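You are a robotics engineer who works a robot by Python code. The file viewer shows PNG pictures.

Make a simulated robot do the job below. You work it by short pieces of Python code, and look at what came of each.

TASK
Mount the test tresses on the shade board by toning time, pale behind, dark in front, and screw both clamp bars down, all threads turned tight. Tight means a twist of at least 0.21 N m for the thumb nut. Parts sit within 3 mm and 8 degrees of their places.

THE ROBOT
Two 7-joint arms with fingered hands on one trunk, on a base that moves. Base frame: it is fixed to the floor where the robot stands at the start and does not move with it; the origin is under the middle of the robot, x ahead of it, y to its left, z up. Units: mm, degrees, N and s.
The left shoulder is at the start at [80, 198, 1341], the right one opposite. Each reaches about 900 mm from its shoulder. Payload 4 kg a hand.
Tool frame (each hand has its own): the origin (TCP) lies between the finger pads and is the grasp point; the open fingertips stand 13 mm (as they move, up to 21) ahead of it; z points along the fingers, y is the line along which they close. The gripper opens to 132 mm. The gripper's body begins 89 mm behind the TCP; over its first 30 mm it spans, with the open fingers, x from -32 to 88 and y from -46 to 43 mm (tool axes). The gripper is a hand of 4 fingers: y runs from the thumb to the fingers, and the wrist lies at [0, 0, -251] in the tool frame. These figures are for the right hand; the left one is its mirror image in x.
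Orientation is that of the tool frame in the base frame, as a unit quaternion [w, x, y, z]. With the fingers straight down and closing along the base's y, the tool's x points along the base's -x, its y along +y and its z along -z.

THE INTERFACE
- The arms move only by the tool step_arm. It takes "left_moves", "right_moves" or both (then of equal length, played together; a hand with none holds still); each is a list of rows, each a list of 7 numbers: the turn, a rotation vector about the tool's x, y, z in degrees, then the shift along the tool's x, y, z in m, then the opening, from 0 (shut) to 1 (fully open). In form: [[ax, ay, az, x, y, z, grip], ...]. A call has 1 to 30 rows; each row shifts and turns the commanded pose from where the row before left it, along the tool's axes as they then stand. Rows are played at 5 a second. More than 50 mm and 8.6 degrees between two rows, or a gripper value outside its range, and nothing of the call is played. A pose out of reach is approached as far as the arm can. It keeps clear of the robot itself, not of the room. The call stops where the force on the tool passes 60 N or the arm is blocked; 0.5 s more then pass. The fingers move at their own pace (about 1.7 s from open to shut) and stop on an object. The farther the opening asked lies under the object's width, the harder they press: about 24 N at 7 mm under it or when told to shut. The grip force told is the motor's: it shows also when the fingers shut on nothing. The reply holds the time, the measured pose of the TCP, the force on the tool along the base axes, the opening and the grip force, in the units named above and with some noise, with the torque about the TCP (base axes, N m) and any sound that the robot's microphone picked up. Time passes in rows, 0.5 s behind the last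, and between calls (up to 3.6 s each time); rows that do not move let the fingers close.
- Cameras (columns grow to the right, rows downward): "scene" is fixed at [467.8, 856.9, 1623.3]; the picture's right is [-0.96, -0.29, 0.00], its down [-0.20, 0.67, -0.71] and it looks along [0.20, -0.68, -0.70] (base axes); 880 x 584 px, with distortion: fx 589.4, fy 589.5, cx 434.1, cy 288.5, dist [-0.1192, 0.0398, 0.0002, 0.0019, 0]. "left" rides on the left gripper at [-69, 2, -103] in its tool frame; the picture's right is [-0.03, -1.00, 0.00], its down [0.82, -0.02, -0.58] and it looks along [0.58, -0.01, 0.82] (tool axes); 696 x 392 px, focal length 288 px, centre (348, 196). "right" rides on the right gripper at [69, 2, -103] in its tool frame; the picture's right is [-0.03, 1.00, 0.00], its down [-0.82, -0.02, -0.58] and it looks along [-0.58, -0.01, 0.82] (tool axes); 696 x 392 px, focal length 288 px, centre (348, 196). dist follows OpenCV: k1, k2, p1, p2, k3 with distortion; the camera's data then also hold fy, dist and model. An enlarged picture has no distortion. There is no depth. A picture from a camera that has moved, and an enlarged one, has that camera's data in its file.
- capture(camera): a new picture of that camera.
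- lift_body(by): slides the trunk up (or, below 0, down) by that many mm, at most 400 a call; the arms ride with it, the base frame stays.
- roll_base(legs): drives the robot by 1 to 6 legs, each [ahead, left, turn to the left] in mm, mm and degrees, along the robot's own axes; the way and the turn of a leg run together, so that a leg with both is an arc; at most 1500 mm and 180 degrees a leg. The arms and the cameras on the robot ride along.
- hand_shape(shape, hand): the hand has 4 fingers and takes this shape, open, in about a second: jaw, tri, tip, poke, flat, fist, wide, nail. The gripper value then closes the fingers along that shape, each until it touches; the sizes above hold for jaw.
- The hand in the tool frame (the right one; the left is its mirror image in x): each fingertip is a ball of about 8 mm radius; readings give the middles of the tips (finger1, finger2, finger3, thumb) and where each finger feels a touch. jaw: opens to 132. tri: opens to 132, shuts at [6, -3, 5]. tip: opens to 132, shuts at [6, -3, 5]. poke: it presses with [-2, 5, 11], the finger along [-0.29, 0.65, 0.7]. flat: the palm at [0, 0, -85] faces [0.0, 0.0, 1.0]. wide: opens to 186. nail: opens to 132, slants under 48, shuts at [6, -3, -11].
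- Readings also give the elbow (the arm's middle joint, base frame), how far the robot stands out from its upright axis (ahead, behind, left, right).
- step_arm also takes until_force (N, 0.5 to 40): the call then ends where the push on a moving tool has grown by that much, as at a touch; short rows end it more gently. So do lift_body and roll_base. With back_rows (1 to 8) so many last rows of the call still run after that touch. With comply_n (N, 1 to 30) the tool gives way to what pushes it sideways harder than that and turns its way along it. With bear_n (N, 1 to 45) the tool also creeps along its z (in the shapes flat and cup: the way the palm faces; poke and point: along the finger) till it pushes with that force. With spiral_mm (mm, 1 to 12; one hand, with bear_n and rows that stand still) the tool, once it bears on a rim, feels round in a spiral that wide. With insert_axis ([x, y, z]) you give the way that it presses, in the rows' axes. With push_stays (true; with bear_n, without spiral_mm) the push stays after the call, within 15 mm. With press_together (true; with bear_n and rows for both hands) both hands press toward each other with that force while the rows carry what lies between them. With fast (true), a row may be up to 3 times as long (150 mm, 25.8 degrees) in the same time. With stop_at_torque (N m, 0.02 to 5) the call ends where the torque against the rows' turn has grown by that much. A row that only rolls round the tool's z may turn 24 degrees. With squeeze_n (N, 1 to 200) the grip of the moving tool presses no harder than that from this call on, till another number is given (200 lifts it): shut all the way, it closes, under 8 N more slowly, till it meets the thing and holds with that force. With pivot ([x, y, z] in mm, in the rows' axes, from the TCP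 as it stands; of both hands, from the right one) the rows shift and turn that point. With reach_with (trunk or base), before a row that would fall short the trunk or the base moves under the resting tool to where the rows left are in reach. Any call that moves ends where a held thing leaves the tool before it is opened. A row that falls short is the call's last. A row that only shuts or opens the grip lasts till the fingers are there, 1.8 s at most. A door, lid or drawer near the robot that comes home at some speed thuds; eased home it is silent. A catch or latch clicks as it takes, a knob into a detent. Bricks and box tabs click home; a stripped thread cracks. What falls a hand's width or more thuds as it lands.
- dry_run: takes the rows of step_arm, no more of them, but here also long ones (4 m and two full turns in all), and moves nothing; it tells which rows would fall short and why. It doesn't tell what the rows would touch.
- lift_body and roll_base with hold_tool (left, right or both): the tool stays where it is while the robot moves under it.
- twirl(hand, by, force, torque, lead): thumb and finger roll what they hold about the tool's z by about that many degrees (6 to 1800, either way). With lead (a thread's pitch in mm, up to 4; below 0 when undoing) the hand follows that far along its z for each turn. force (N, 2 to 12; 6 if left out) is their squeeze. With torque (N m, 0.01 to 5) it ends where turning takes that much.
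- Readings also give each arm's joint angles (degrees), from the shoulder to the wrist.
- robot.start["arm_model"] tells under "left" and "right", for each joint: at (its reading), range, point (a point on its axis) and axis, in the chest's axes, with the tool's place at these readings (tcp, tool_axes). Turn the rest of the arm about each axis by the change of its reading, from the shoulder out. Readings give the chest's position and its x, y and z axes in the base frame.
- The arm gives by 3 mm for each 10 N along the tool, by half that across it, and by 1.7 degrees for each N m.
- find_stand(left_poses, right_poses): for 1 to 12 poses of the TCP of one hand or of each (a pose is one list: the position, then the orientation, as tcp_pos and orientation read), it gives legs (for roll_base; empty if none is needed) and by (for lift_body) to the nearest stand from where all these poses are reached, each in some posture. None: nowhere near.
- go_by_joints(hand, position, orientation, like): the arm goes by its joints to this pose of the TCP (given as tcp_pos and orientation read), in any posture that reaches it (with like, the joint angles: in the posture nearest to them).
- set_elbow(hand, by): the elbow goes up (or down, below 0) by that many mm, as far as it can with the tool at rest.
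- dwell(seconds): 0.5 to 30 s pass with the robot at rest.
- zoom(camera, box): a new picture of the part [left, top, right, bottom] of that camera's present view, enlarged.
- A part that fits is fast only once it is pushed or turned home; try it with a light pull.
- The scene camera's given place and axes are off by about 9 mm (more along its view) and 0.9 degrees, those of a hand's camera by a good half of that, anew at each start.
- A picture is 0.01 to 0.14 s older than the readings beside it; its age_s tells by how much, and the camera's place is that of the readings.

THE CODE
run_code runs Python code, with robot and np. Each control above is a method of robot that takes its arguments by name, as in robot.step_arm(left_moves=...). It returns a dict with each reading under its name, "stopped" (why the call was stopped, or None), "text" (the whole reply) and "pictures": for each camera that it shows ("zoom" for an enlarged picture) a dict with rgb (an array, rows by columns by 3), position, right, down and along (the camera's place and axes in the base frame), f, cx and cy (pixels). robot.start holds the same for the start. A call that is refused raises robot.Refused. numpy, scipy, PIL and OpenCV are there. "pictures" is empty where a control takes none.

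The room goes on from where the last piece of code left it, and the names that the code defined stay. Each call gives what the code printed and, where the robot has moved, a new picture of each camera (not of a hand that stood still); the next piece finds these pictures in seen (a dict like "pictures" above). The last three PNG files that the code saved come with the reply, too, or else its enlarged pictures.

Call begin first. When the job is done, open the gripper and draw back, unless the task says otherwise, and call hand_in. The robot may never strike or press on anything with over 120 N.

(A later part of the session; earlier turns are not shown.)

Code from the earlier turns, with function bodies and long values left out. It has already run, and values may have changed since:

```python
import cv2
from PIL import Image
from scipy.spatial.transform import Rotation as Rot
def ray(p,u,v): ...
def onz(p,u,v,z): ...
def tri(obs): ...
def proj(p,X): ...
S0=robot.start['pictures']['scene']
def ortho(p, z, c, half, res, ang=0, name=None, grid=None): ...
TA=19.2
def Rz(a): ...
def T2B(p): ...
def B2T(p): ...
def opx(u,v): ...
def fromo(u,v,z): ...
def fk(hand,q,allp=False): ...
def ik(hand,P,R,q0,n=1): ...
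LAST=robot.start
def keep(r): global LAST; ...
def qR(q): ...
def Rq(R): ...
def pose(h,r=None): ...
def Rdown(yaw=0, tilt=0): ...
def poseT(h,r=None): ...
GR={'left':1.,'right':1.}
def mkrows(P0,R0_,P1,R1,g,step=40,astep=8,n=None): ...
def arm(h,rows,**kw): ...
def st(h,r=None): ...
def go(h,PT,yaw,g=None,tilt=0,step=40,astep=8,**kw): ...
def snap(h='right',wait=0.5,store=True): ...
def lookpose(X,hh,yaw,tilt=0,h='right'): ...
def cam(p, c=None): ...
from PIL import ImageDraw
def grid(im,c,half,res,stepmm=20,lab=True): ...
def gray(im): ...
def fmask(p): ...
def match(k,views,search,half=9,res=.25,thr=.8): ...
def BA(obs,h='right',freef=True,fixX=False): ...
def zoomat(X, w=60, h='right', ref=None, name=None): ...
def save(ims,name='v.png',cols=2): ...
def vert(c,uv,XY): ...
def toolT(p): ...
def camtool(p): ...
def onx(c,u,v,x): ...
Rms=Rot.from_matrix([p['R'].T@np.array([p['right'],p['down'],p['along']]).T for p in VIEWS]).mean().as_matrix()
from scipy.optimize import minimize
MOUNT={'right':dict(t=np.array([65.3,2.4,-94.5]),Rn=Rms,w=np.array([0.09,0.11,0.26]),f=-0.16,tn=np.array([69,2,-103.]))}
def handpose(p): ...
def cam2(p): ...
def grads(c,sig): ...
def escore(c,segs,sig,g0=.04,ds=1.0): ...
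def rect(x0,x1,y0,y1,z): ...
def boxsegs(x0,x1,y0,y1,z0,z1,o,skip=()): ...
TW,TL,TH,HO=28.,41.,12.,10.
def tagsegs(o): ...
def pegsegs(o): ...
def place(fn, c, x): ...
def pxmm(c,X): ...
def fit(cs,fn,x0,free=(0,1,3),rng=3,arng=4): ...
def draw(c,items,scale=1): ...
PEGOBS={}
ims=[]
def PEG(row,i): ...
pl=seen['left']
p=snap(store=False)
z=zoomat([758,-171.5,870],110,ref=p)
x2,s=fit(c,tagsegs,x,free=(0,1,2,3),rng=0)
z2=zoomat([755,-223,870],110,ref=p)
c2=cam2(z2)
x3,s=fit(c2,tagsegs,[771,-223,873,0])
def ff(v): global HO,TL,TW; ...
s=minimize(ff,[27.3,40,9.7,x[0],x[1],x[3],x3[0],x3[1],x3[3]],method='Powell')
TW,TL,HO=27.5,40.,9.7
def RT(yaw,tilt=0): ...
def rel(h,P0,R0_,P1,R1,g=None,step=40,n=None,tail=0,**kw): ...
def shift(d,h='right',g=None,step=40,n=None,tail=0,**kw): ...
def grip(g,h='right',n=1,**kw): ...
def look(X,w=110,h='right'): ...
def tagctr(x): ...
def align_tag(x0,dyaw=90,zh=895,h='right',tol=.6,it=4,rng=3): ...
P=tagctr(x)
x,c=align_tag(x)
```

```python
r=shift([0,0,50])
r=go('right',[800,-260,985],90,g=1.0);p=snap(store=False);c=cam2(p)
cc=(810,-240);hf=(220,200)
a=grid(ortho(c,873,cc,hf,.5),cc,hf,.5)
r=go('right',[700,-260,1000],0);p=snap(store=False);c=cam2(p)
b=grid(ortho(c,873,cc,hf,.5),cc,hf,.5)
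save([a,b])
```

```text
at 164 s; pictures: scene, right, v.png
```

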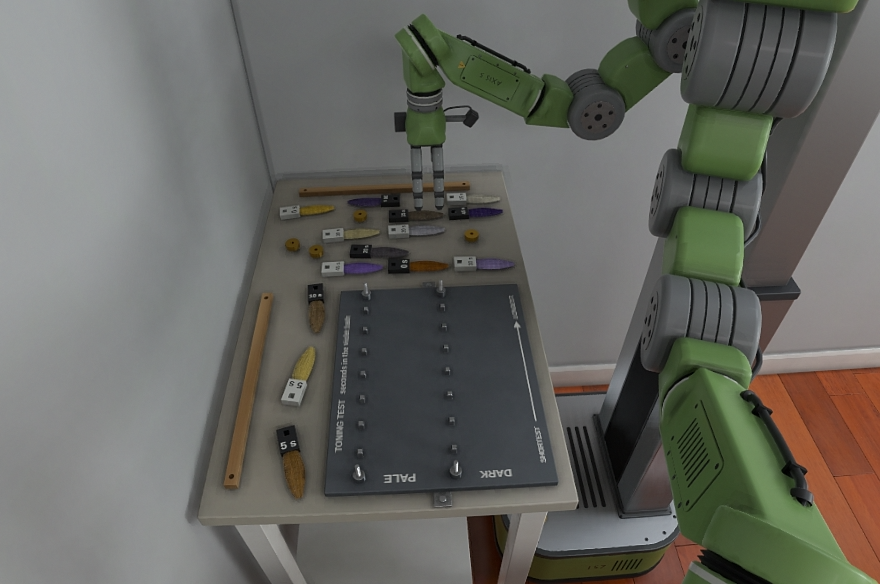

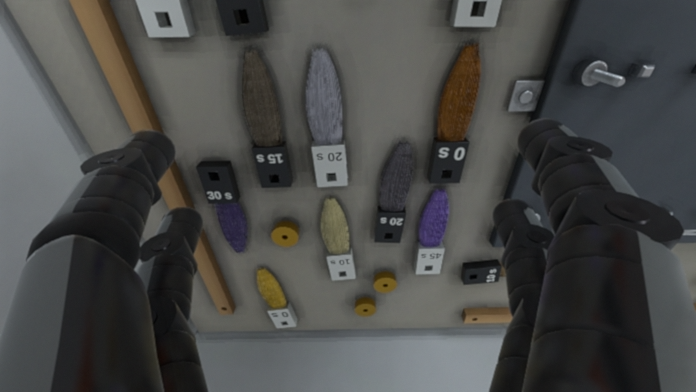

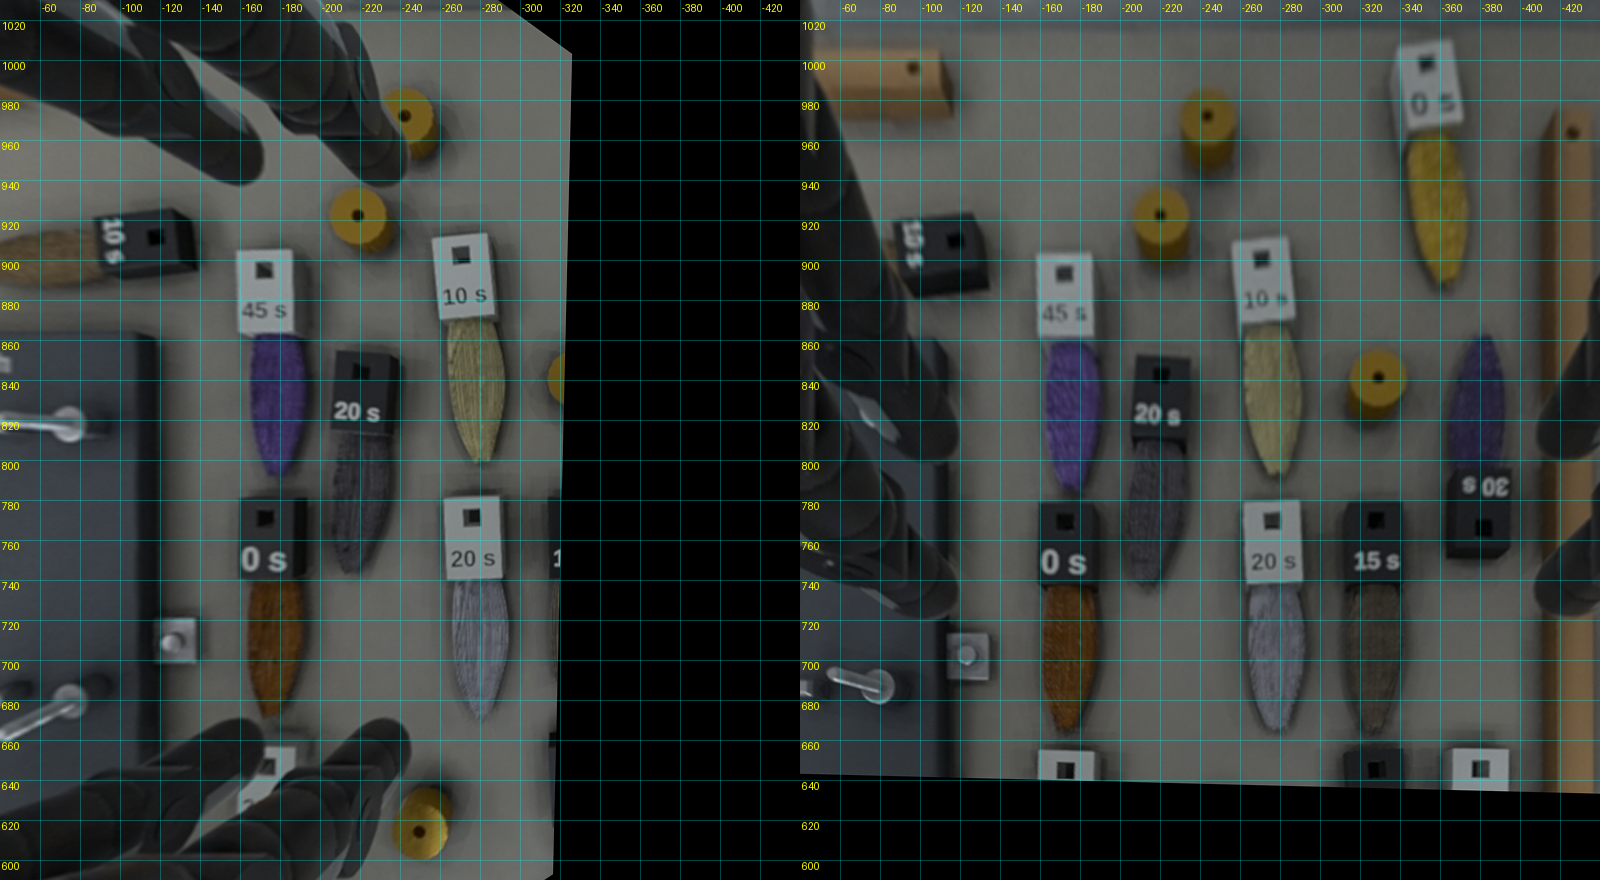

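```python
TAGS=dict(P0=[998,-353,873,7],P5=[924,118,873,81],P10=[902,-271,873,4],P15=[646,-380,873,0],P20=[771,-276,873,1],P30=[646,-173,873,0],P45=[894,-172,873,0],D0=[770.5,-173,873,-1],D5=[923,186,873,-73],D10=[911,-118,873,-84],D15=[771,-328,873,0],D20=[844,-221,873,-2],D30=[767,-382,873,178],D45=[646,-328,873,0])
class Oops(Exception): pass
def align_tag(x0,dyaw=90,zh=895,h='right',tol=.6,it=4,rng=3):
    x=np.array(x0,float)
    for i in range(it):
        c=look(tagctr(x),90,h);x,s=fit(c,tagsegs,x,rng=rng if i==0 else 1.5,arng=4 if i==0 else 0)
        P=tagctr(x);P[2]=zh;R=RT(x[3]+dyaw);e=P-c['P'];ea=np.degrees(Rot.from_matrix(R@c['R'].T).as_rotvec())
        print('  tag',x,round(s,2),'err',e,ea)
        if s<.42:
            save([draw(c,[(tagsegs,x)],2)]);raise Oops('poor tag fit')
        if (np.abs(e[:2]).max()<tol and abs(e[2])<2 and np.abs(ea).max()<.7) or i==it-1: break
        rel(h,c['P'],c['R'],P,R,step=15)
    return x,c
x=np.array(TAGS['D20'],float);P=tagctr(x)
r=go('right',[P[0],P[1],950],90+x[3],g=.37)
r=go('right',[P[0],P[1]-10,915],90+x[3],g=.37)
x,c=align_tag(x);st('right')
save([draw(c,[(tagsegs,x)],2)])
```

```text
tag [ 843.82 -221.37  873.     -4.33] 0.61 err [ -1.5    8.48 -18.77] [ 0.28 -0.03 -2.44]
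  tag [ 844.62 -220.52  873.     -4.19] 0.6 err [-0.29  1.39 -1.61] [-0.08 -0.14  0.17]
  tag [ 844.18 -220.33  873.     -4.24] 0.59 err [-0.34 -0.25  0.79] [-0.08 -0.15  0.13]
right T [ 833.27 -220.39  893.9 ] ypr [85.59  0.16  0.03] F [ 1.01  0.18 -0.4 ] gap 48.1 gf 0.0 q [-6.0, -2.3, 43.0, 61.1, 135.0, 127.2, -34.9]
at 170 s; pictures: scene, right, v.png
```

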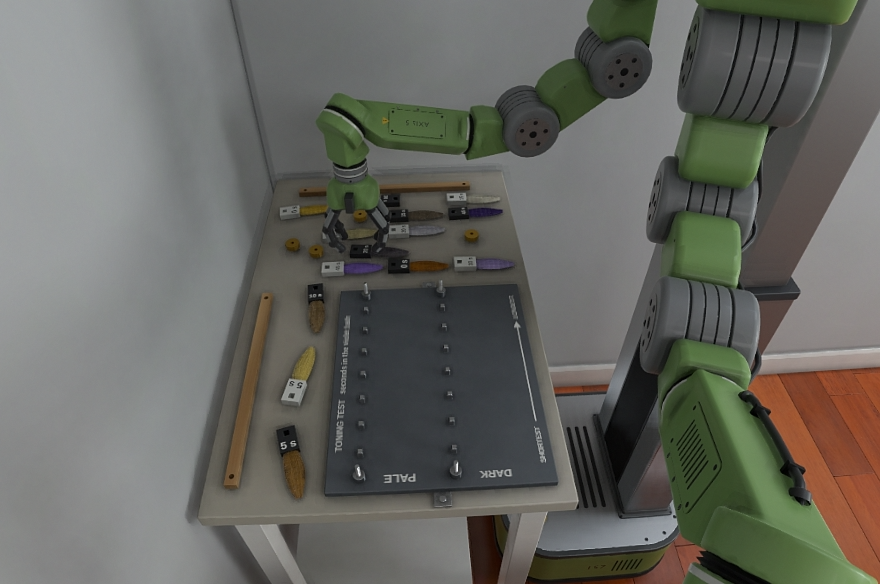

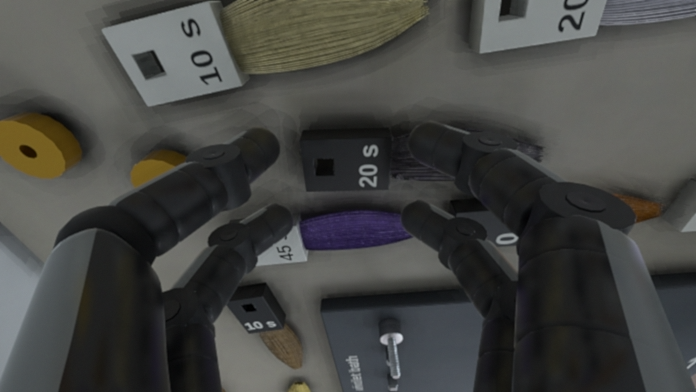

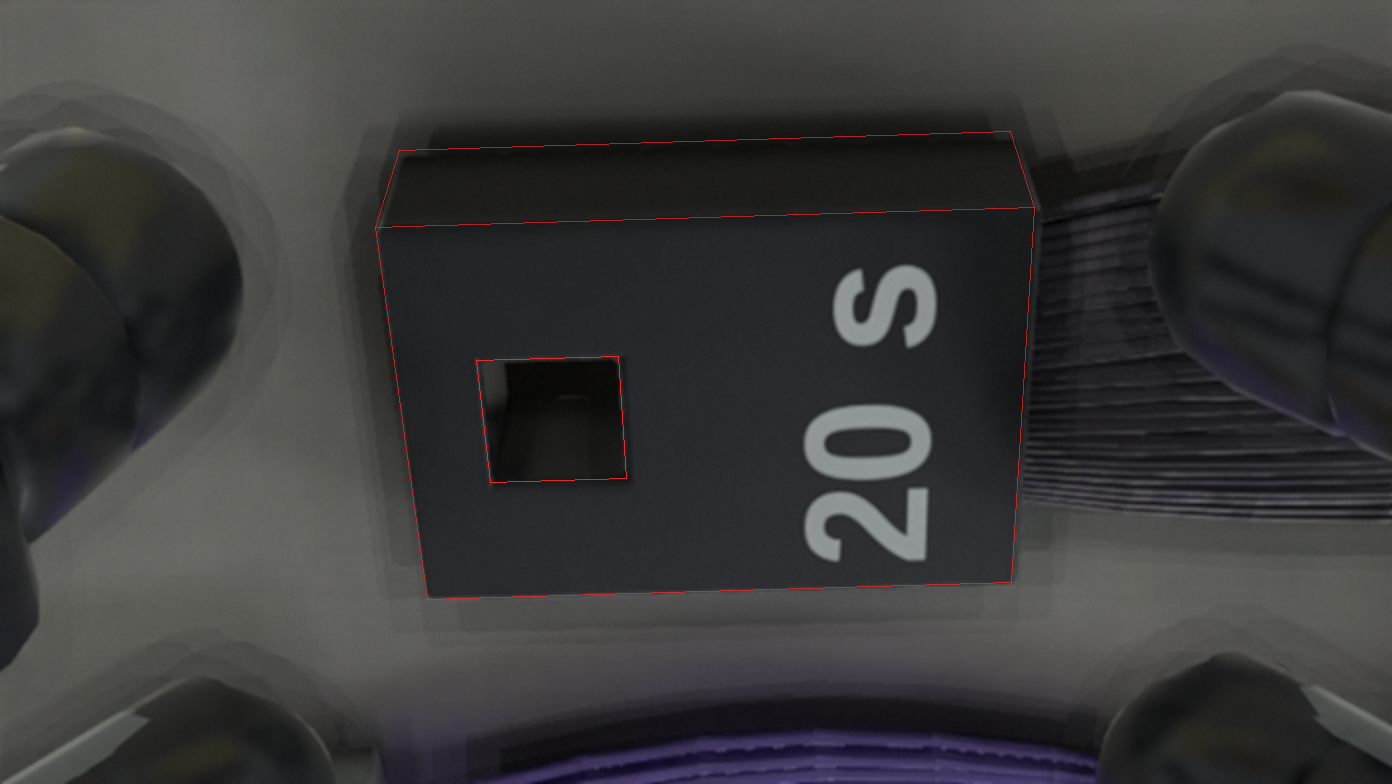

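```python
r=shift([0,0,-10]);st('right')
r=shift([0,0,-14],step=1,until_force=2);st('right');print(r['right_fingertips'],[k for k in r if 'touch' in k])
c=look(tagctr(x),110);print(c['P']);st('right');xx,s=fit(c,tagsegs,x,rng=1.5);print(xx,s,tagctr(xx)-c['P'])
save([draw(c,[(tagsegs,xx)],2)])
```

```text
right T [ 833.27 -220.08  884.4 ] ypr [85.59 -0.19  0.13] F [-0.19  0.07 -0.6 ] gap 48.1 gf 0.1 q [-6.1, -2.0, 41.2, 62.6, 135.2, 126.7, -34.4]
STOPPED: stopped in row 11 (right hand): the force on the tool changed by as much as was asked; the commanded pose now lies on the row's line, as far along as the tool got
right T [ 832.7 -220.2  874.5] ypr [85.59 -0.16 -0.03] F [-0.08  1.3   1.4 ] gap 48.3 gf 0.2 q [-6.2, -1.2, 39.5, 62.1, 136.6, 124.4, -33.0]
[[18.0, 32.6, 4.8], [-18.2, 32.2, 5.0], [-18.3, -32.3, 5.2], [18.2, -32.4, 5.0]] ['right_touch']
[ 834.87 -218.77  874.34]
right T [ 832.7 -220.2  874.5] ypr [85.59 -0.32 -0.07] F [ 1.14 -0.08  1.5 ] gap 48.3 gf 0.1 q [-6.2, -1.3, 39.5, 62.1, 136.6, 124.4, -33.0]
[ 844.39 -220.87  873.     -5.78] 0.5530854983457675 [-0.73 -1.07 -1.34]
at 174 s; pictures: scene, right, v.png
```

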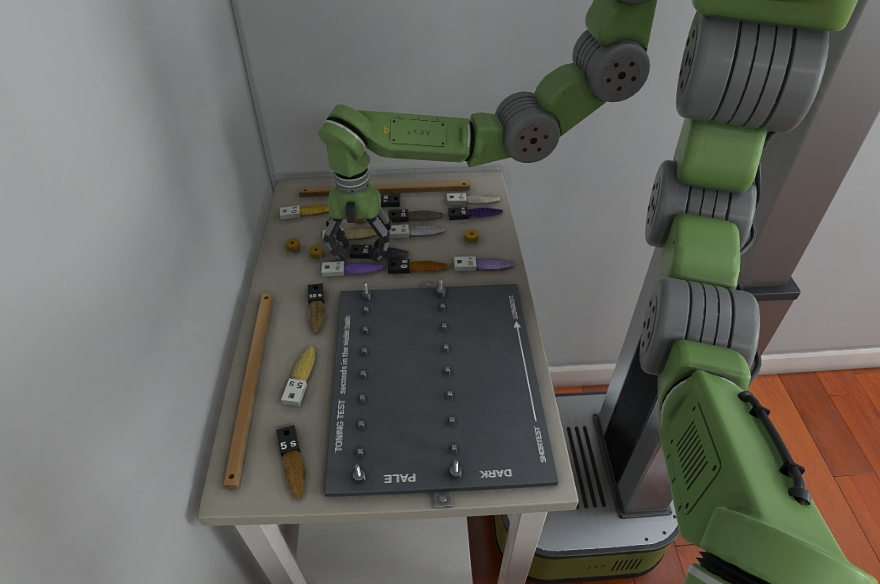

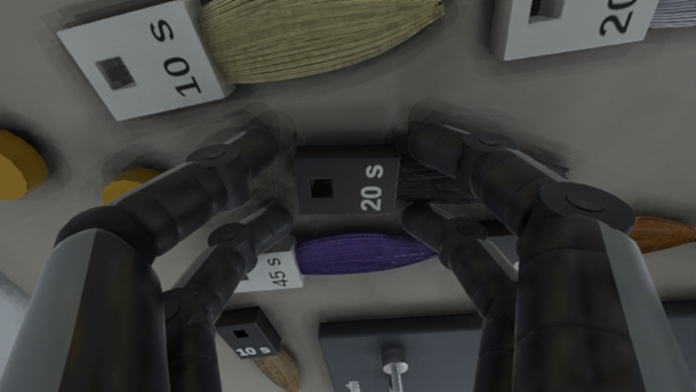

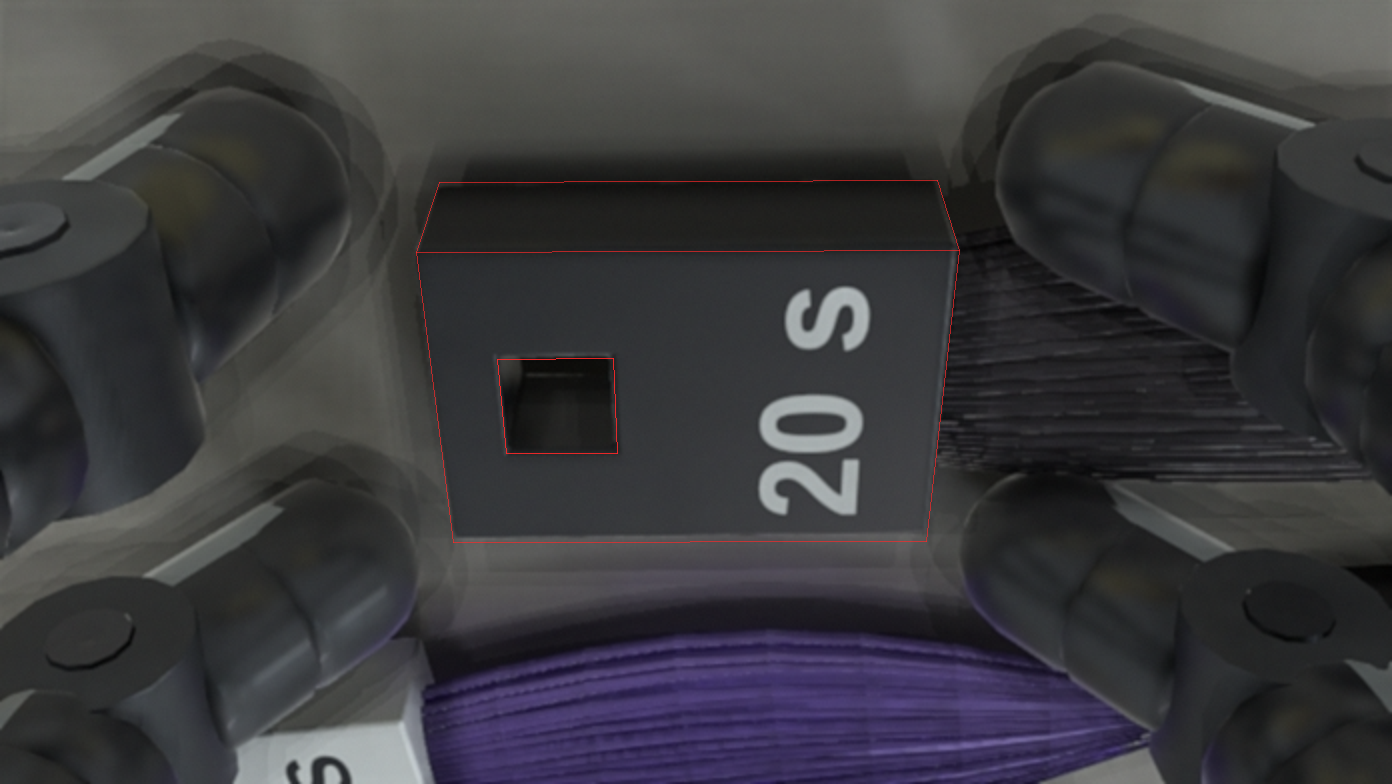

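```python
print(r['right_touch'])
r=shift([0,0,.7]);st('right')
r=grip(0,squeeze_n=10,n=2);st('right');print(r['right_fingertips'],r.get('right_touch'))
c=look(tagctr(x),110);xx,s=fit(c,tagsegs,xx,rng=1.5);print(xx,s,tagctr(xx)-c['P']);a=draw(c,[(tagsegs,xx)])
r=shift([0,0,25],step=5);st('right');print(r['right_fingertips'],r.get('right_touch'))
c=look(tagctr(x)+[0,0,25],110);x1=xx+[0,0,25,0];x1,s=fit(c,tagsegs,x1,rng=1.5);print(x1,s,tagctr(x1)-c['P'])
x2,s=fit(c,tagsegs,np.r_[x1,0,0],free=(0,1,2,3,4,5),rng=0);print(x2,s)
save([a,draw(c,[(tagsegs,x2)])])
```

```text
[[19.5, 31.7, 14.6], [-17.8, 31.8, 15.3], None, None]
right T [ 832.39 -220.19  874.8 ] ypr [85.59 -0.16 -0.03] F [ 0.37 -0.76 -0.3 ] gap 48.3 gf 0.0 q [-6.2, -1.3, 39.5, 62.2, 136.5, 124.5, -33.1]
right T [ 832.58 -220.26  874.8 ] ypr [85.59 -0.32 -0.07] F [1.14 0.24 0.3 ] gap 31.0 gf 10.6 q [-6.2, -1.4, 39.5, 62.3, 136.5, 124.4, -33.0]
[[18.9, 13.5, 2.1], [-18.9, 22.7, 4.3], [-18.8, -11.7, 1.2], [19.5, -23.9, 4.6]] [[13.1, 12.7, 1.5], [-16.0, 18.2, 3.5], [-12.5, -10.9, 3.1], [17.0, -18.1, 4.3]]
[ 845.15 -221.96  873.    -10.75] 0.4726202632589717 [ 0.26 -1.27 -1.74]
right T [ 833.66 -219.58  900.6 ] ypr [85.59 -0.32 -0.07] F [-0.43  0.89 -0.2 ] gap 30.5 gf 7.0 q [-6.2, -2.6, 43.7, 62.8, 133.0, 130.0, -36.6]
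[[17.4, 17.7, 3.9], [-18.6, 23.1, 4.4], [-18.0, -15.9, 4.0], [18.8, -23.6, 4.6]] [[12.8, 16.6, 2.4], [-14.4, 18.6, 4.9], [-12.0, -14.7, 3.4], [17.5, -18.9, 5.0]]
[ 845.01 -221.06  898.    -11.78] 0.5841429187811564 [-0.11  0.45 -3.13]
[ 844.69 -221.84  899.3   -10.89    1.77    0.08] 0.5872870384653529
at 178 s; pictures: scene, right, v.png
```

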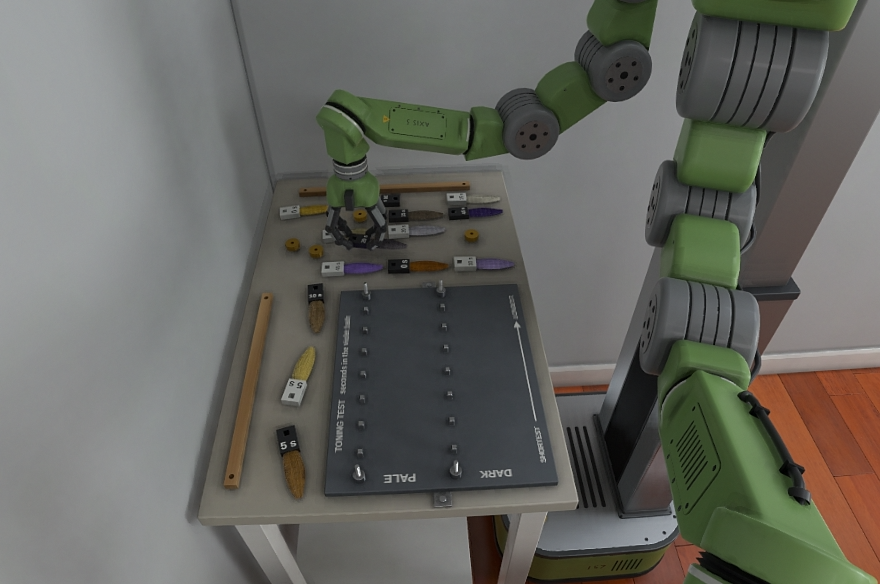

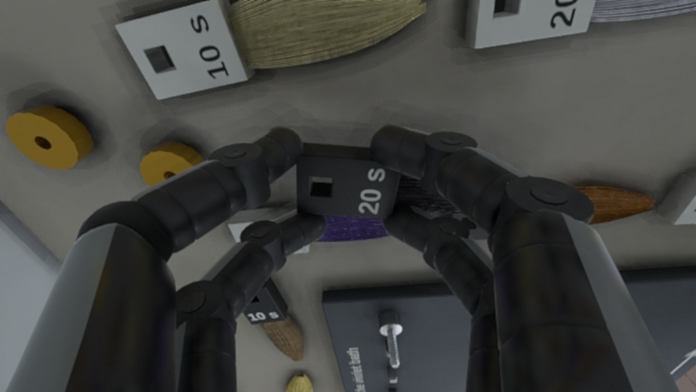

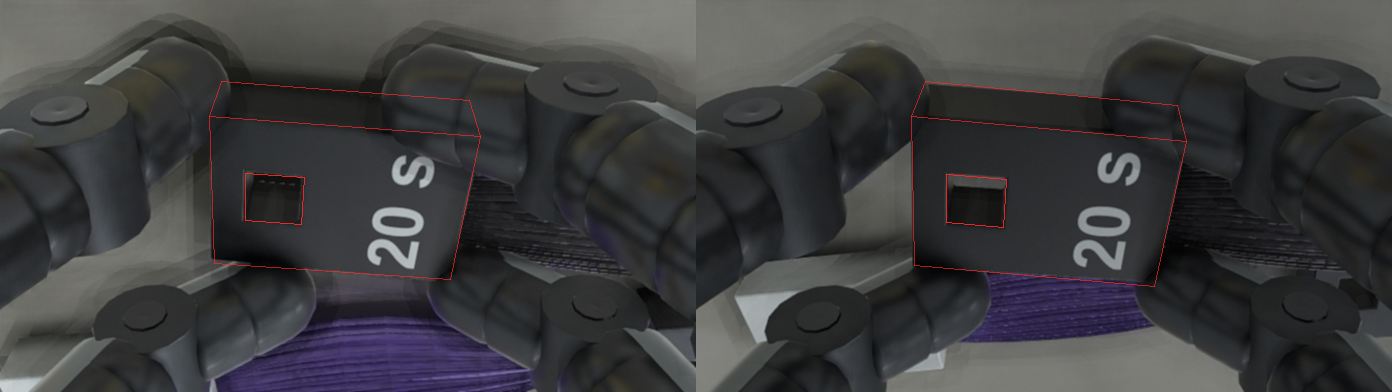

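```python
def eul(x): return Rot.from_euler('ZYX',x[3:6],degrees=True).as_matrix()
def to_tool(c,x):
    x=np.r_[x,0,0][:6];return c['R'].T@(x[:3]-c['P']),c['R'].T@eul(x)
def from_tool(P,R,held):
    return np.r_[P+R@held[0],Rot.from_matrix(R@held[1]).as_euler('ZYX',degrees=True)]
def look_held(held,h='right',fn=None,w=100,free=(0,1,2,3,4,5),rng=1.5):
    fn=fn or tagsegs
    p=snap(h,store=False);c0=cam2(p);x0=from_tool(c0['P'],c0['R'],held)
    c=cam2(zoomat(c0['P']+[0,0,-8],w,h,ref=p))
    x,s=fit(c,fn,x0,free=(0,1,3),rng=rng,arng=2)
    x,s=fit(c,fn,x,free=free,rng=0)
    return x,s,c,p
def handfor(held,X,yaw,level=False):
    # hand pose (fingers straight down) that puts the held frame's origin at X with that yaw
    y0=from_tool(np.zeros(3),RT(0),held)[3]
    R=RT(yaw-y0)
    if level: R=Rz(yaw)@held[1].T
    return np.array(X,float)-R@held[0],R
def goPR(P,R,h='right',g=None,**kw):
    P0,R0_=pose(h);return rel(h,B2T(P0),Rz(-TA)@R0_,P,R,g,**kw)
held=to_tool(c,x2);print(held[0])
r=shift([0,0,50],step=12)
pg=PEG('D',4)
P,R=handfor(held,pg+[0,0,11+42+12],0.1)
r=goPR([P[0],P[1],952],R,step=25);r=goPR(P,R,step=10)
x,s,c,p=look_held(held);held=to_tool(c,x);print(x,s,held[0]);st('right');print(LAST['right_fingertips'])
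xp,s=fit(c,pegsegs,[*pg,0],free=(0,1),rng=2.25);print(xp,s,pg)
save([draw(c,[(tagsegs,x),(pegsegs,xp)],2)])
```

```text
[ 1.7  -9.79  1.87]
[686.79  42.4  938.57  -0.61   0.14   0.25] 0.6362905887057806 [ 1.8  -9.84  2.33]
right T [675.71  42.34 940.2 ] ypr [96.63 -0.09  0.07] F [-1.17 -0.02  0.2 ] gap 32.1 gf 7.4 q [-48.1, -7.2, 47.7, 71.0, 122.4, 144.9, -16.4]
[[17.6, 17.4, 4.6], [-18.6, 23.7, 3.3], [-18.8, -17.2, 4.5], [18.0, -22.5, 4.3]]
[685.03  42.23 873.     0.  ] 0.5956687248618407 [685.   41.4 873. ]
at 184 s; pictures: scene, right, v.png
```

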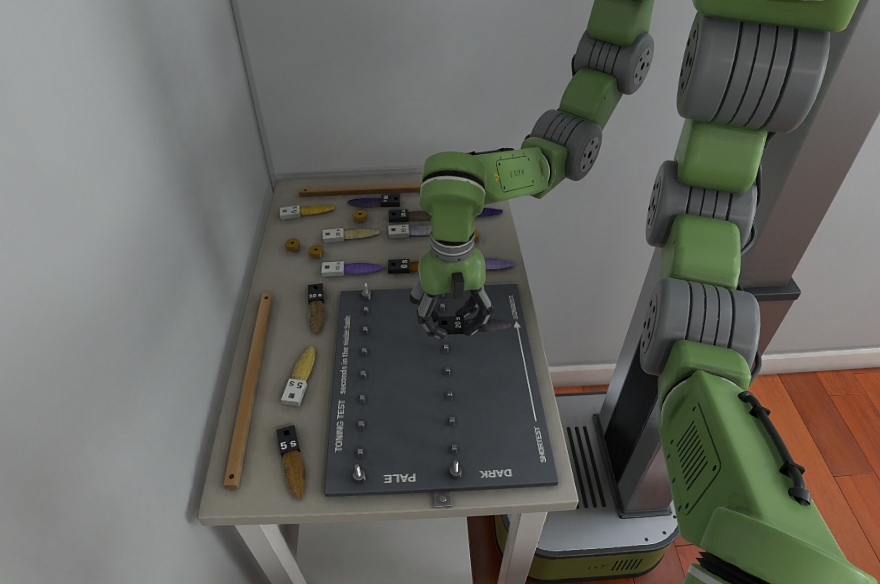

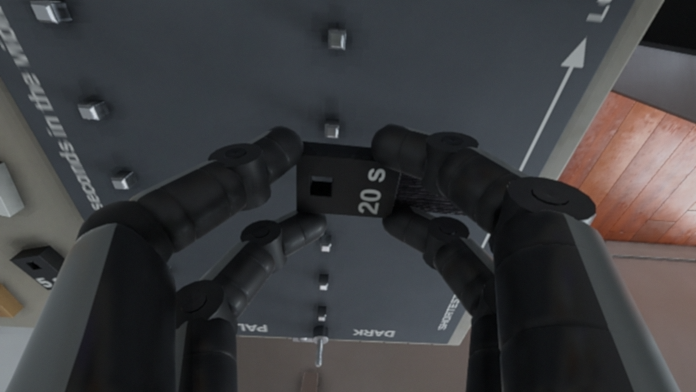

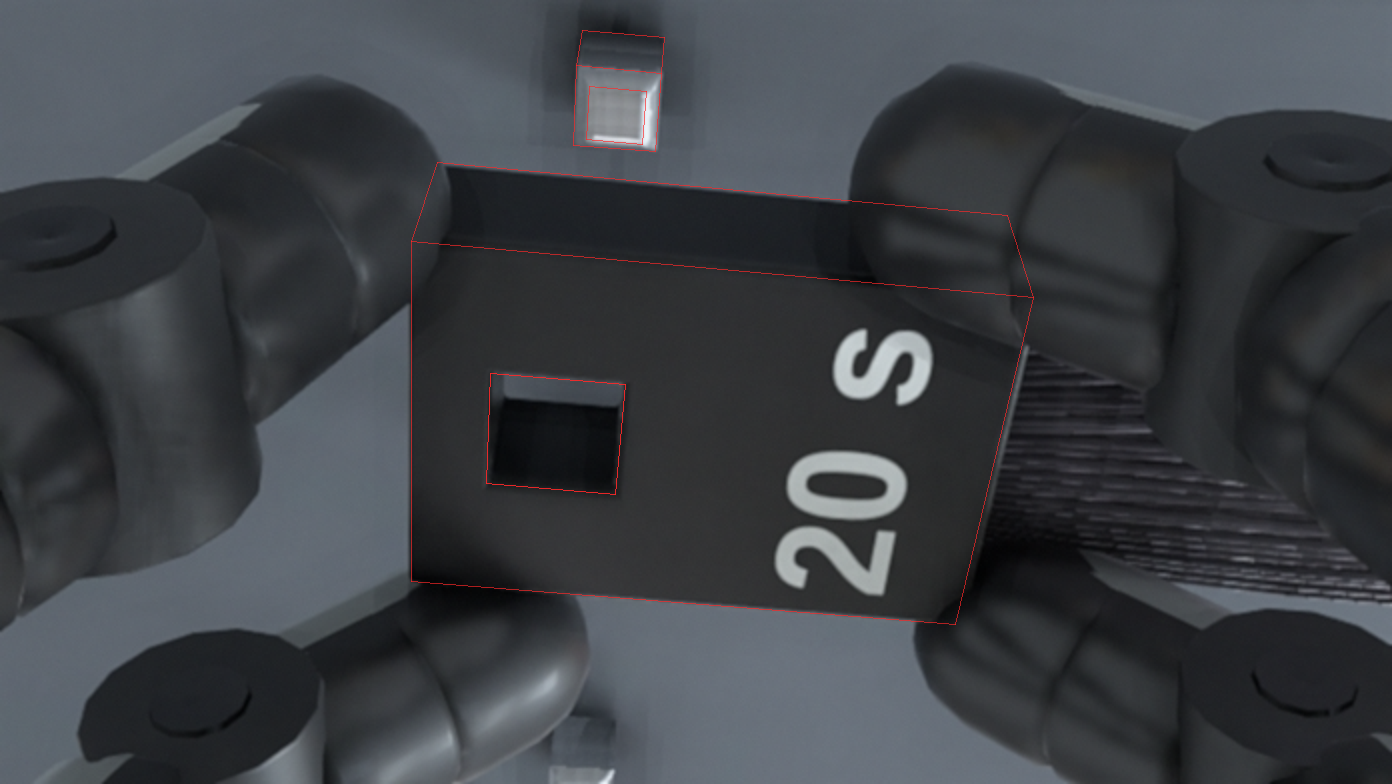

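```python
P,R=handfor(held,xp[:3]+[0,0,11+3+12],0.1)
r=rel('right',c['P'],c['R'],P,R,step=8)
x,s,c,p=look_held(held);h2=to_tool(c,x);print(x,s,h2[0]);st('right')
pn=PEG('D',5);cn=cam2(zoomat(pn+[0,0,6],50,ref=p));xn,s=fit(cn,pegsegs,[*pn,0],free=(0,1),rng=2.25);print(xn,s,pn)
print('hole-peg by neighbour',x[:2]-(xn[:2]+[0,46]),'by map',x[:2]-pg[:2])
save([draw(c,[(tagsegs,x)]),draw(cn,[(pegsegs,xn)])])
```

```text
[684.29  41.45 898.98  -0.54   0.66   0.49] 0.5817919842616994 [ 1.84 -9.99  2.66]
right T [672.35  41.81 901.  ] ypr [97.2   0.07  0.09] F [ 0.46  1.01 -0.5 ] gap 31.8 gf 6.6 q [-48.1, -5.5, 39.7, 72.6, 129.1, 135.8, -10.1]
[684.27  -2.97 873.     0.  ] 0.783805915867821 [685.09  -4.6  873.  ]
hole-peg by neighbour [ 0.02 -1.59] by map [-0.7   0.05]
at 186 s; pictures: scene, right, v.png
```

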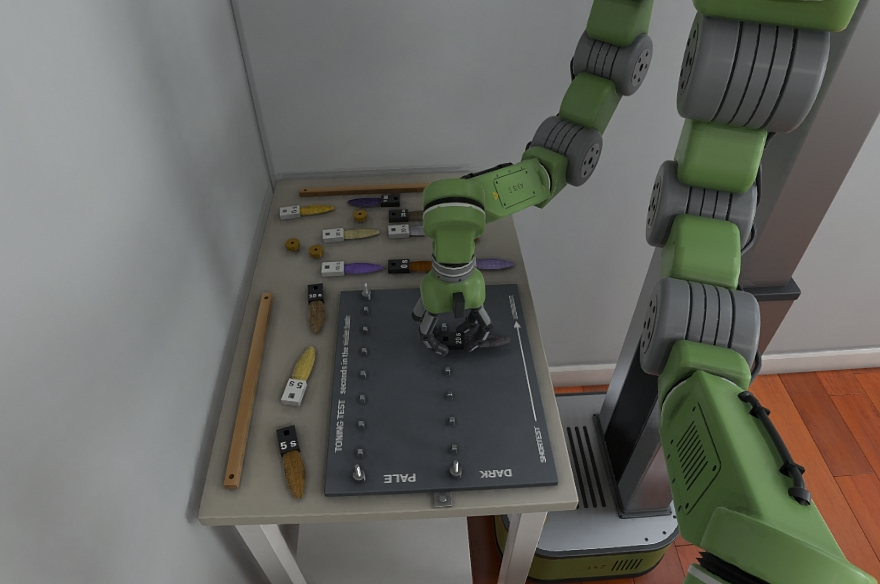

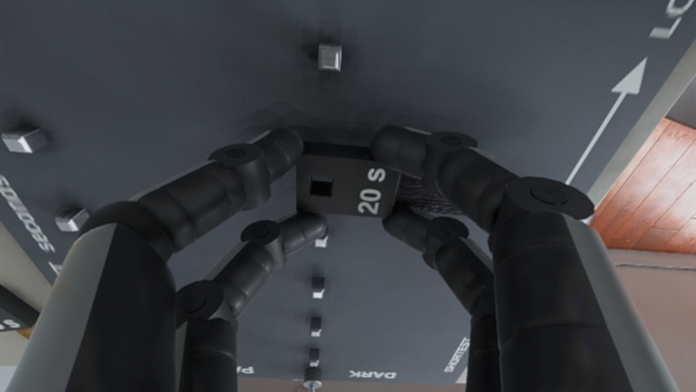

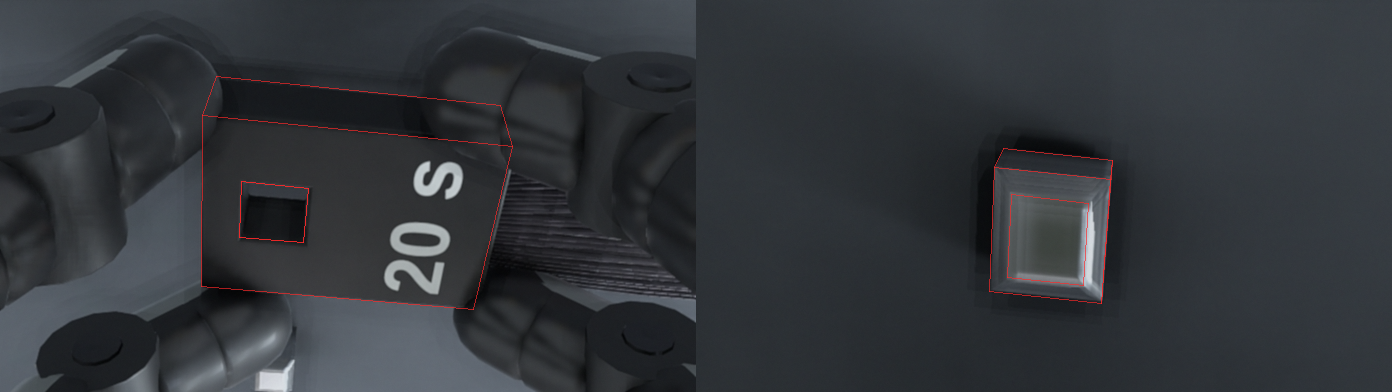

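```python
r=shift([0.2,1.1,0]);st('right')
r=shift([0,0,-17],step=1,until_force=4);st('right')
x,s,c,p=look_held(held);h2=to_tool(c,x);print(x,s,h2[0]);st('right');print(LAST['right_fingertips'],LAST.get('right_touch'))
cn=cam2(zoomat(pn+[0,0,6],50,ref=p));xn,s=fit(cn,pegsegs,[*pn,0],free=(0,1),rng=2.25);print(xn,s,pn)
print('hole-peg by neighbour',x[:2]-(xn[:2]+[0,46]),'by map',x[:2]-pg[:2])
save([draw(c,[(tagsegs,x)],2)])
```

```text
right T [673.26  41.71 900.9 ] ypr [97.2   0.07  0.09] F [-0.05  0.76 -0.1 ] gap 31.9 gf 6.7 q [-48.2, -5.3, 39.7, 72.5, 129.1, 135.8, -10.0]
right T [673.79  40.78 885.6 ] ypr [97.2  -0.02  0.16] F [0.43 1.54 3.  ] gap 31.8 gf 9.7 q [-48.2, -4.4, 36.8, 72.4, 131.8, 132.0, -7.4]
[685.01  40.44 885.56  -3.19  -2.18  -0.96] 0.5674310807761033 [ 2.63 -9.41  1.22]
right T [673.7   40.81 885.4 ] ypr [97.2  -0.02  0.16] F [-0.66  2.67  3.  ] gap 31.0 gf 9.5 q [-48.2, -4.5, 36.7, 72.4, 131.8, 131.9, -7.4]
[[18.0, 17.0, 4.0], [-18.7, 22.8, 4.2], [-17.6, -10.8, 2.7], [18.0, -22.5, 4.3]] [[12.7, 15.9, 3.7], [-15.5, 21.0, 5.2], [-12.4, -10.5, 1.5], [18.7, -18.3, 3.8]]
[685.57  -5.34 873.     0.  ] 0.6556797156378065 [685.09  -4.6  873.  ]
hole-peg by neighbour [-0.56 -0.22] by map [ 0.01 -0.96]
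at 192 s; pictures: scene, right, v.png
```

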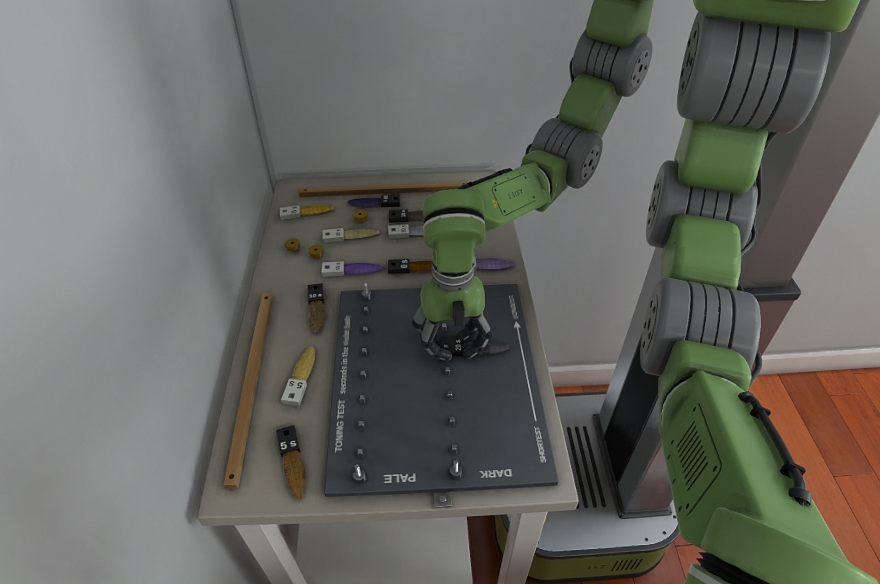

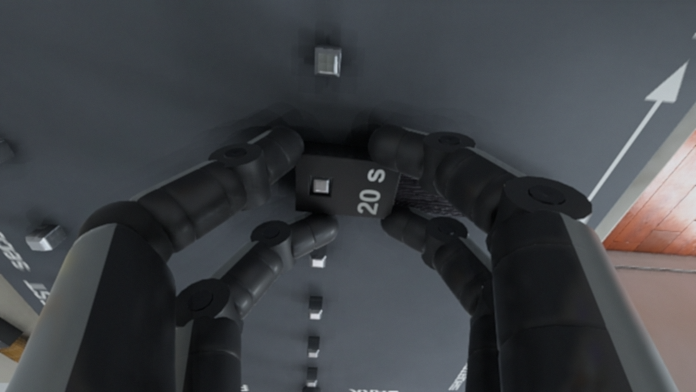

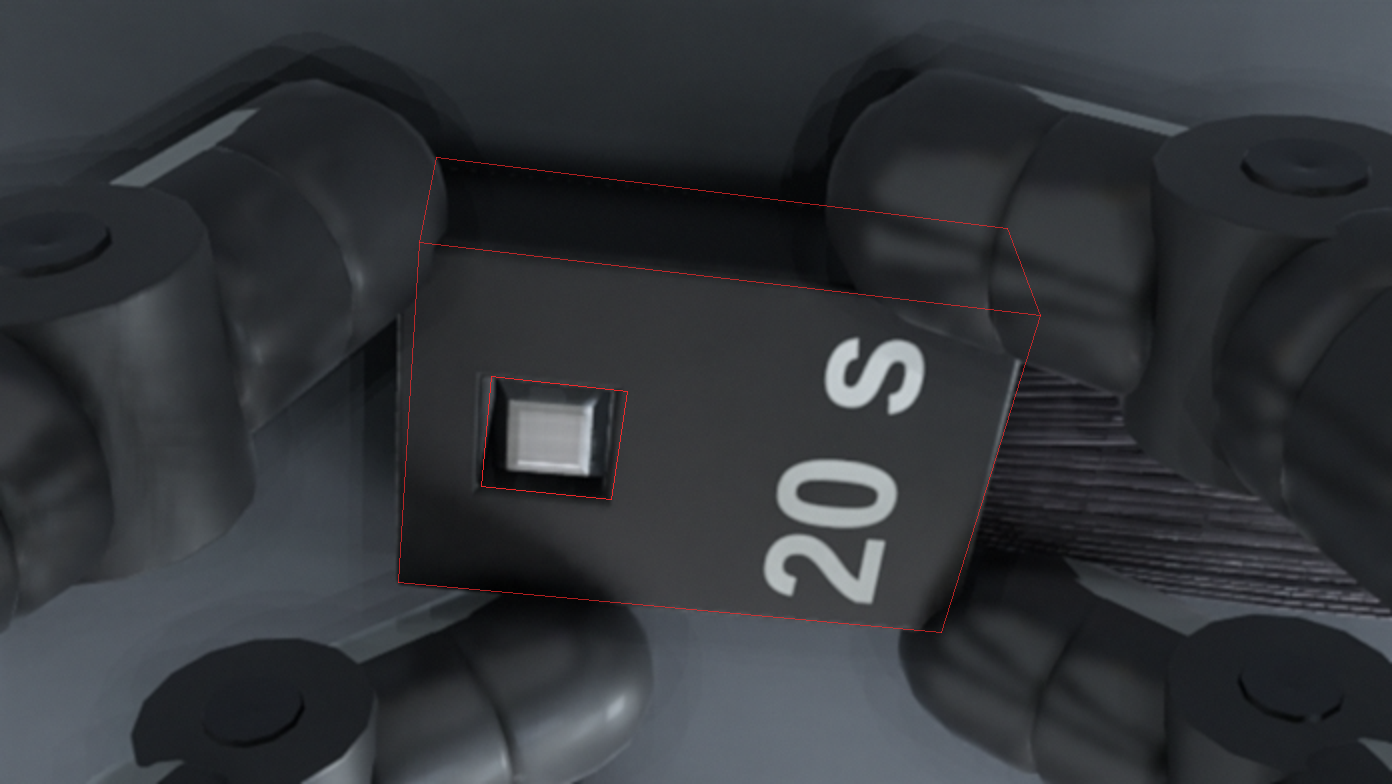

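```python
r=shift([0,0,1.5]);r=grip(.37,n=2);st('right')
r=shift([0,0,24],step=6)
c=look(pg+[-10,0,6],110);x,s=fit(c,tagsegs,[*pg[:2],885,0],rng=1.5);print(x,s)
save([draw(c,[(tagsegs,x)],2)])
r=shift([0,0,45],step=15)
```

```text
right T [673.3   42.12 886.6 ] ypr [97.2  -0.02  0.16] F [ 0.15 -0.79  3.5 ] gap 50.2 gf 0.2 q [-48.2, -4.4, 36.9, 72.4, 131.7, 132.1, -7.5]
[683.97  42.28 885.     4.24] 0.5979047424046602
at 197 s; pictures: scene, right, v.png
```

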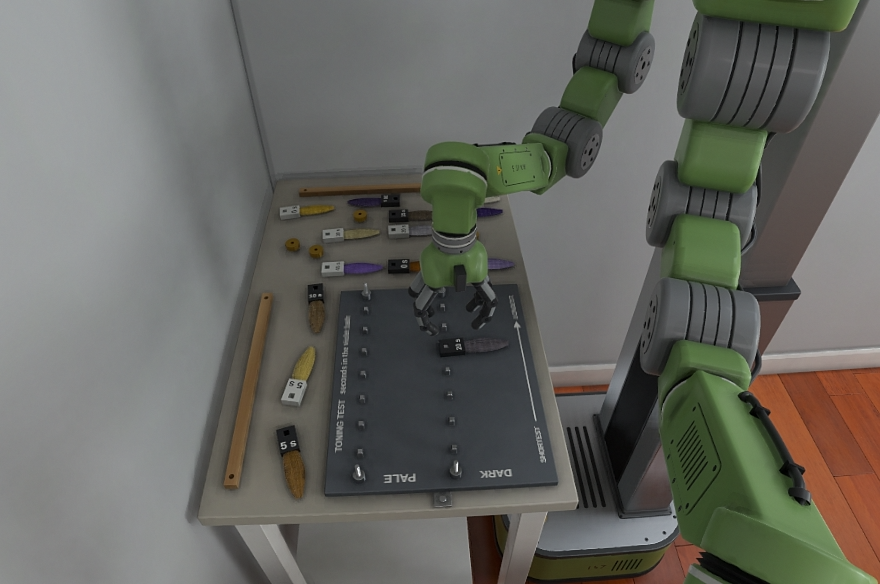

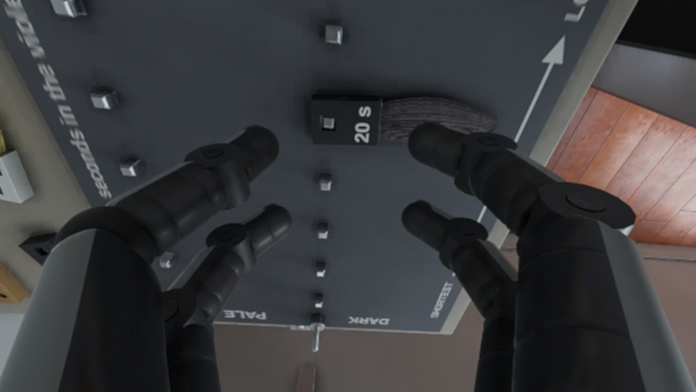

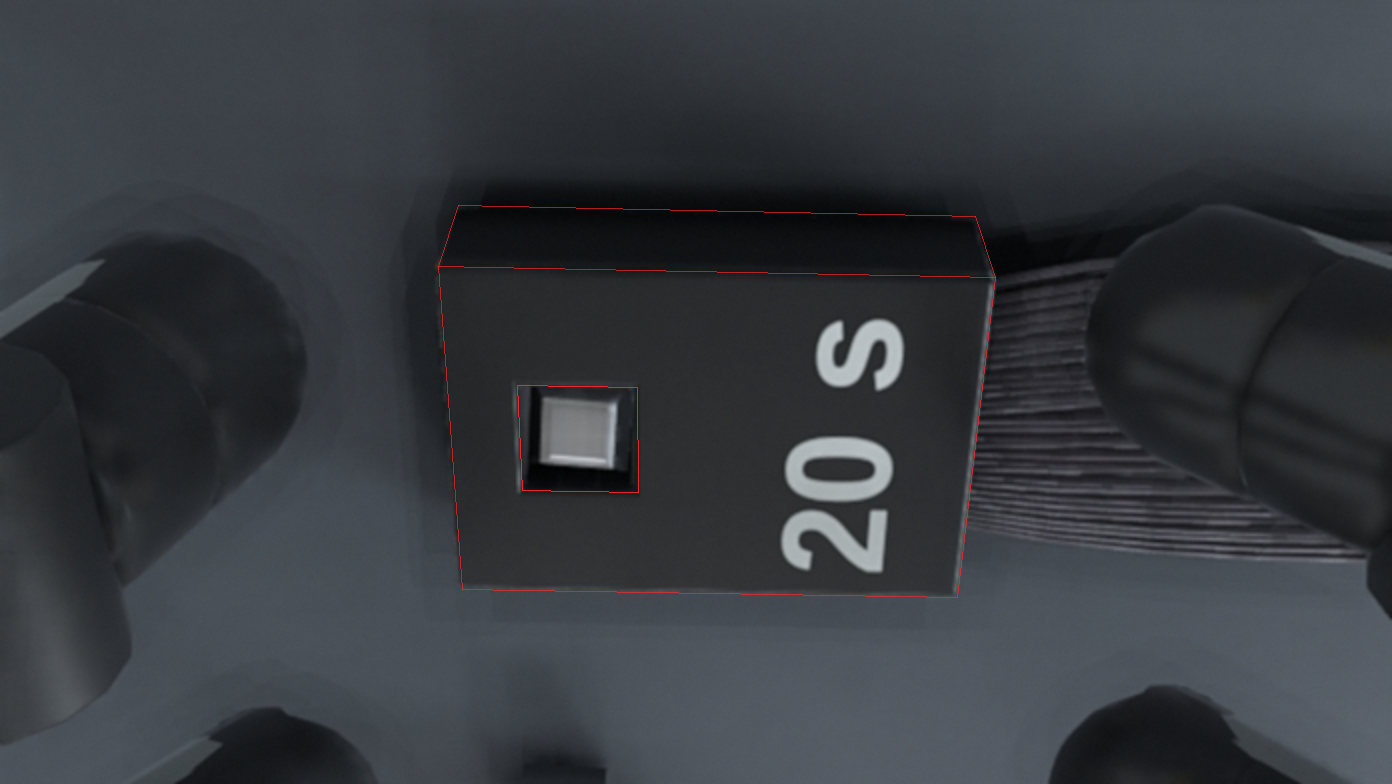

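```python
IMS=[]
def pick(name,dyaw=90,gc=.26,h='right',ztab=861,zc=952):
    x=np.array(TAGS[name],float);P=tagctr(x);R=RT(x[3]+dyaw)
    P0=B2T(pose(h)[0])
    if P0[2]<zc-8: shift([0,0,zc-P0[2]],h,step=20)
    goPR([P[0],P[1],zc],R,h,g=.37,step=35)
    goPR([P[0],P[1],x[2]+40],R,h,step=20)
    x,c=align_tag(x,dyaw,zh=x[2]+20,h=h,rng=3.75);TAGS[name]=x
    shift([0,0,-(c['P'][2]-(ztab+13+7))],h,step=6)
    r=shift([0,0,-10],h,step=1,until_force=2);zt=B2T(pose(h)[0])[2];print('  touch z',round(zt,1),r.get(h+'_touch'))
    if zt>ztab+13+3: raise Oops('stopped high')
    shift([0,0,.7],h)
    r=grip(gc,h,n=2,squeeze_n=12);print('  gap',r[h+'_finger_gap'],r[h+'_gripper_force'],r[h+'_fingertips'])
    r=shift([0,0,24],h,step=4)
    held=(c['R'].T@(x[:3]-tagctr(x))+[0,0,2.],c['R'].T@Rz(x[3]))
    p=snap(h,store=False);c=cam2(zoomat(cam2(p)['P']+[0,0,-8],100,h,ref=p))
    x0=from_tool(c['P'],c['R'],held)
    x1,s=fit(c,tagsegs,x0,rng=2.25,arng=8);x2,s2=fit(c,tagsegs,x1,free=(0,1,2,3,4,5),rng=0)
    held=to_tool(c,x2);print('  held',held[0],'dyaw',round(x2[3]-x[3],1),'tilt',x2[4:],round(s2,2),'gap',LAST[h+'_finger_gap'],LAST[h+'_gripper_force'])
    IMS.append(draw(c,[(tagsegs,x2)]))
    if s2<.45: save(IMS[-2:]);raise Oops('poor held fit')
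    return held
held=pick('D0');save(IMS[-1:])
```

```text
tag [ 770.09 -173.31  873.     -0.54] 0.62 err [ -0.98  -0.13 -19.53] [-0.03 -0.05  0.15]
  tag [ 769.8  -172.16  873.     -0.82] 0.59 err [-0.59  1.05 -0.95] [-0.1  -0.08 -0.11]
  tag [ 770.38 -172.49  873.     -0.63] 0.6 err [ 0.81 -0.12  1.11] [-0.16 -0.02  0.13]
  tag [ 770.88 -171.96  873.     -0.35] 0.6 err [ 0.18  0.3  -0.93] [-0.22  0.03  0.44]
STOPPED: stopped in row 8 (right hand): the force on the tool changed by as much as was asked; the commanded pose now lies on the row's line, as far along as the tool got
  touch z 874.6 [[20.8, 33.4, 14.5], None, [-16.9, -33.4, 15.7], None]
  gap 33.1 3.0 [[18.7, 24.2, 5.1], [-17.9, 20.1, 4.2], [-17.5, -24.9, 4.9], [17.7, -21.2, 3.7]]
STOPPED: stopped in row 2 (right hand): the held thing left the tool; the commanded pose is now the measured one
  held [ 1.87 -8.57  2.09] dyaw 0.0 tilt [0.42 0.64] 0.35 gap 34.6 0.0
Traceback (most recent call last):
  File "code31", line 24, in <module>
    held=pick('D0');save(IMS[-1:])
  File "code31", line 22, in pick
    if s2<.45: save(IMS[-2:]);raise Oops('poor held fit')
                              ^^^^^^^^^^^^^^^^^^^^^^^^^^^
Oops: poor held fit
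at 210 s; pictures: scene, right, v.png
```

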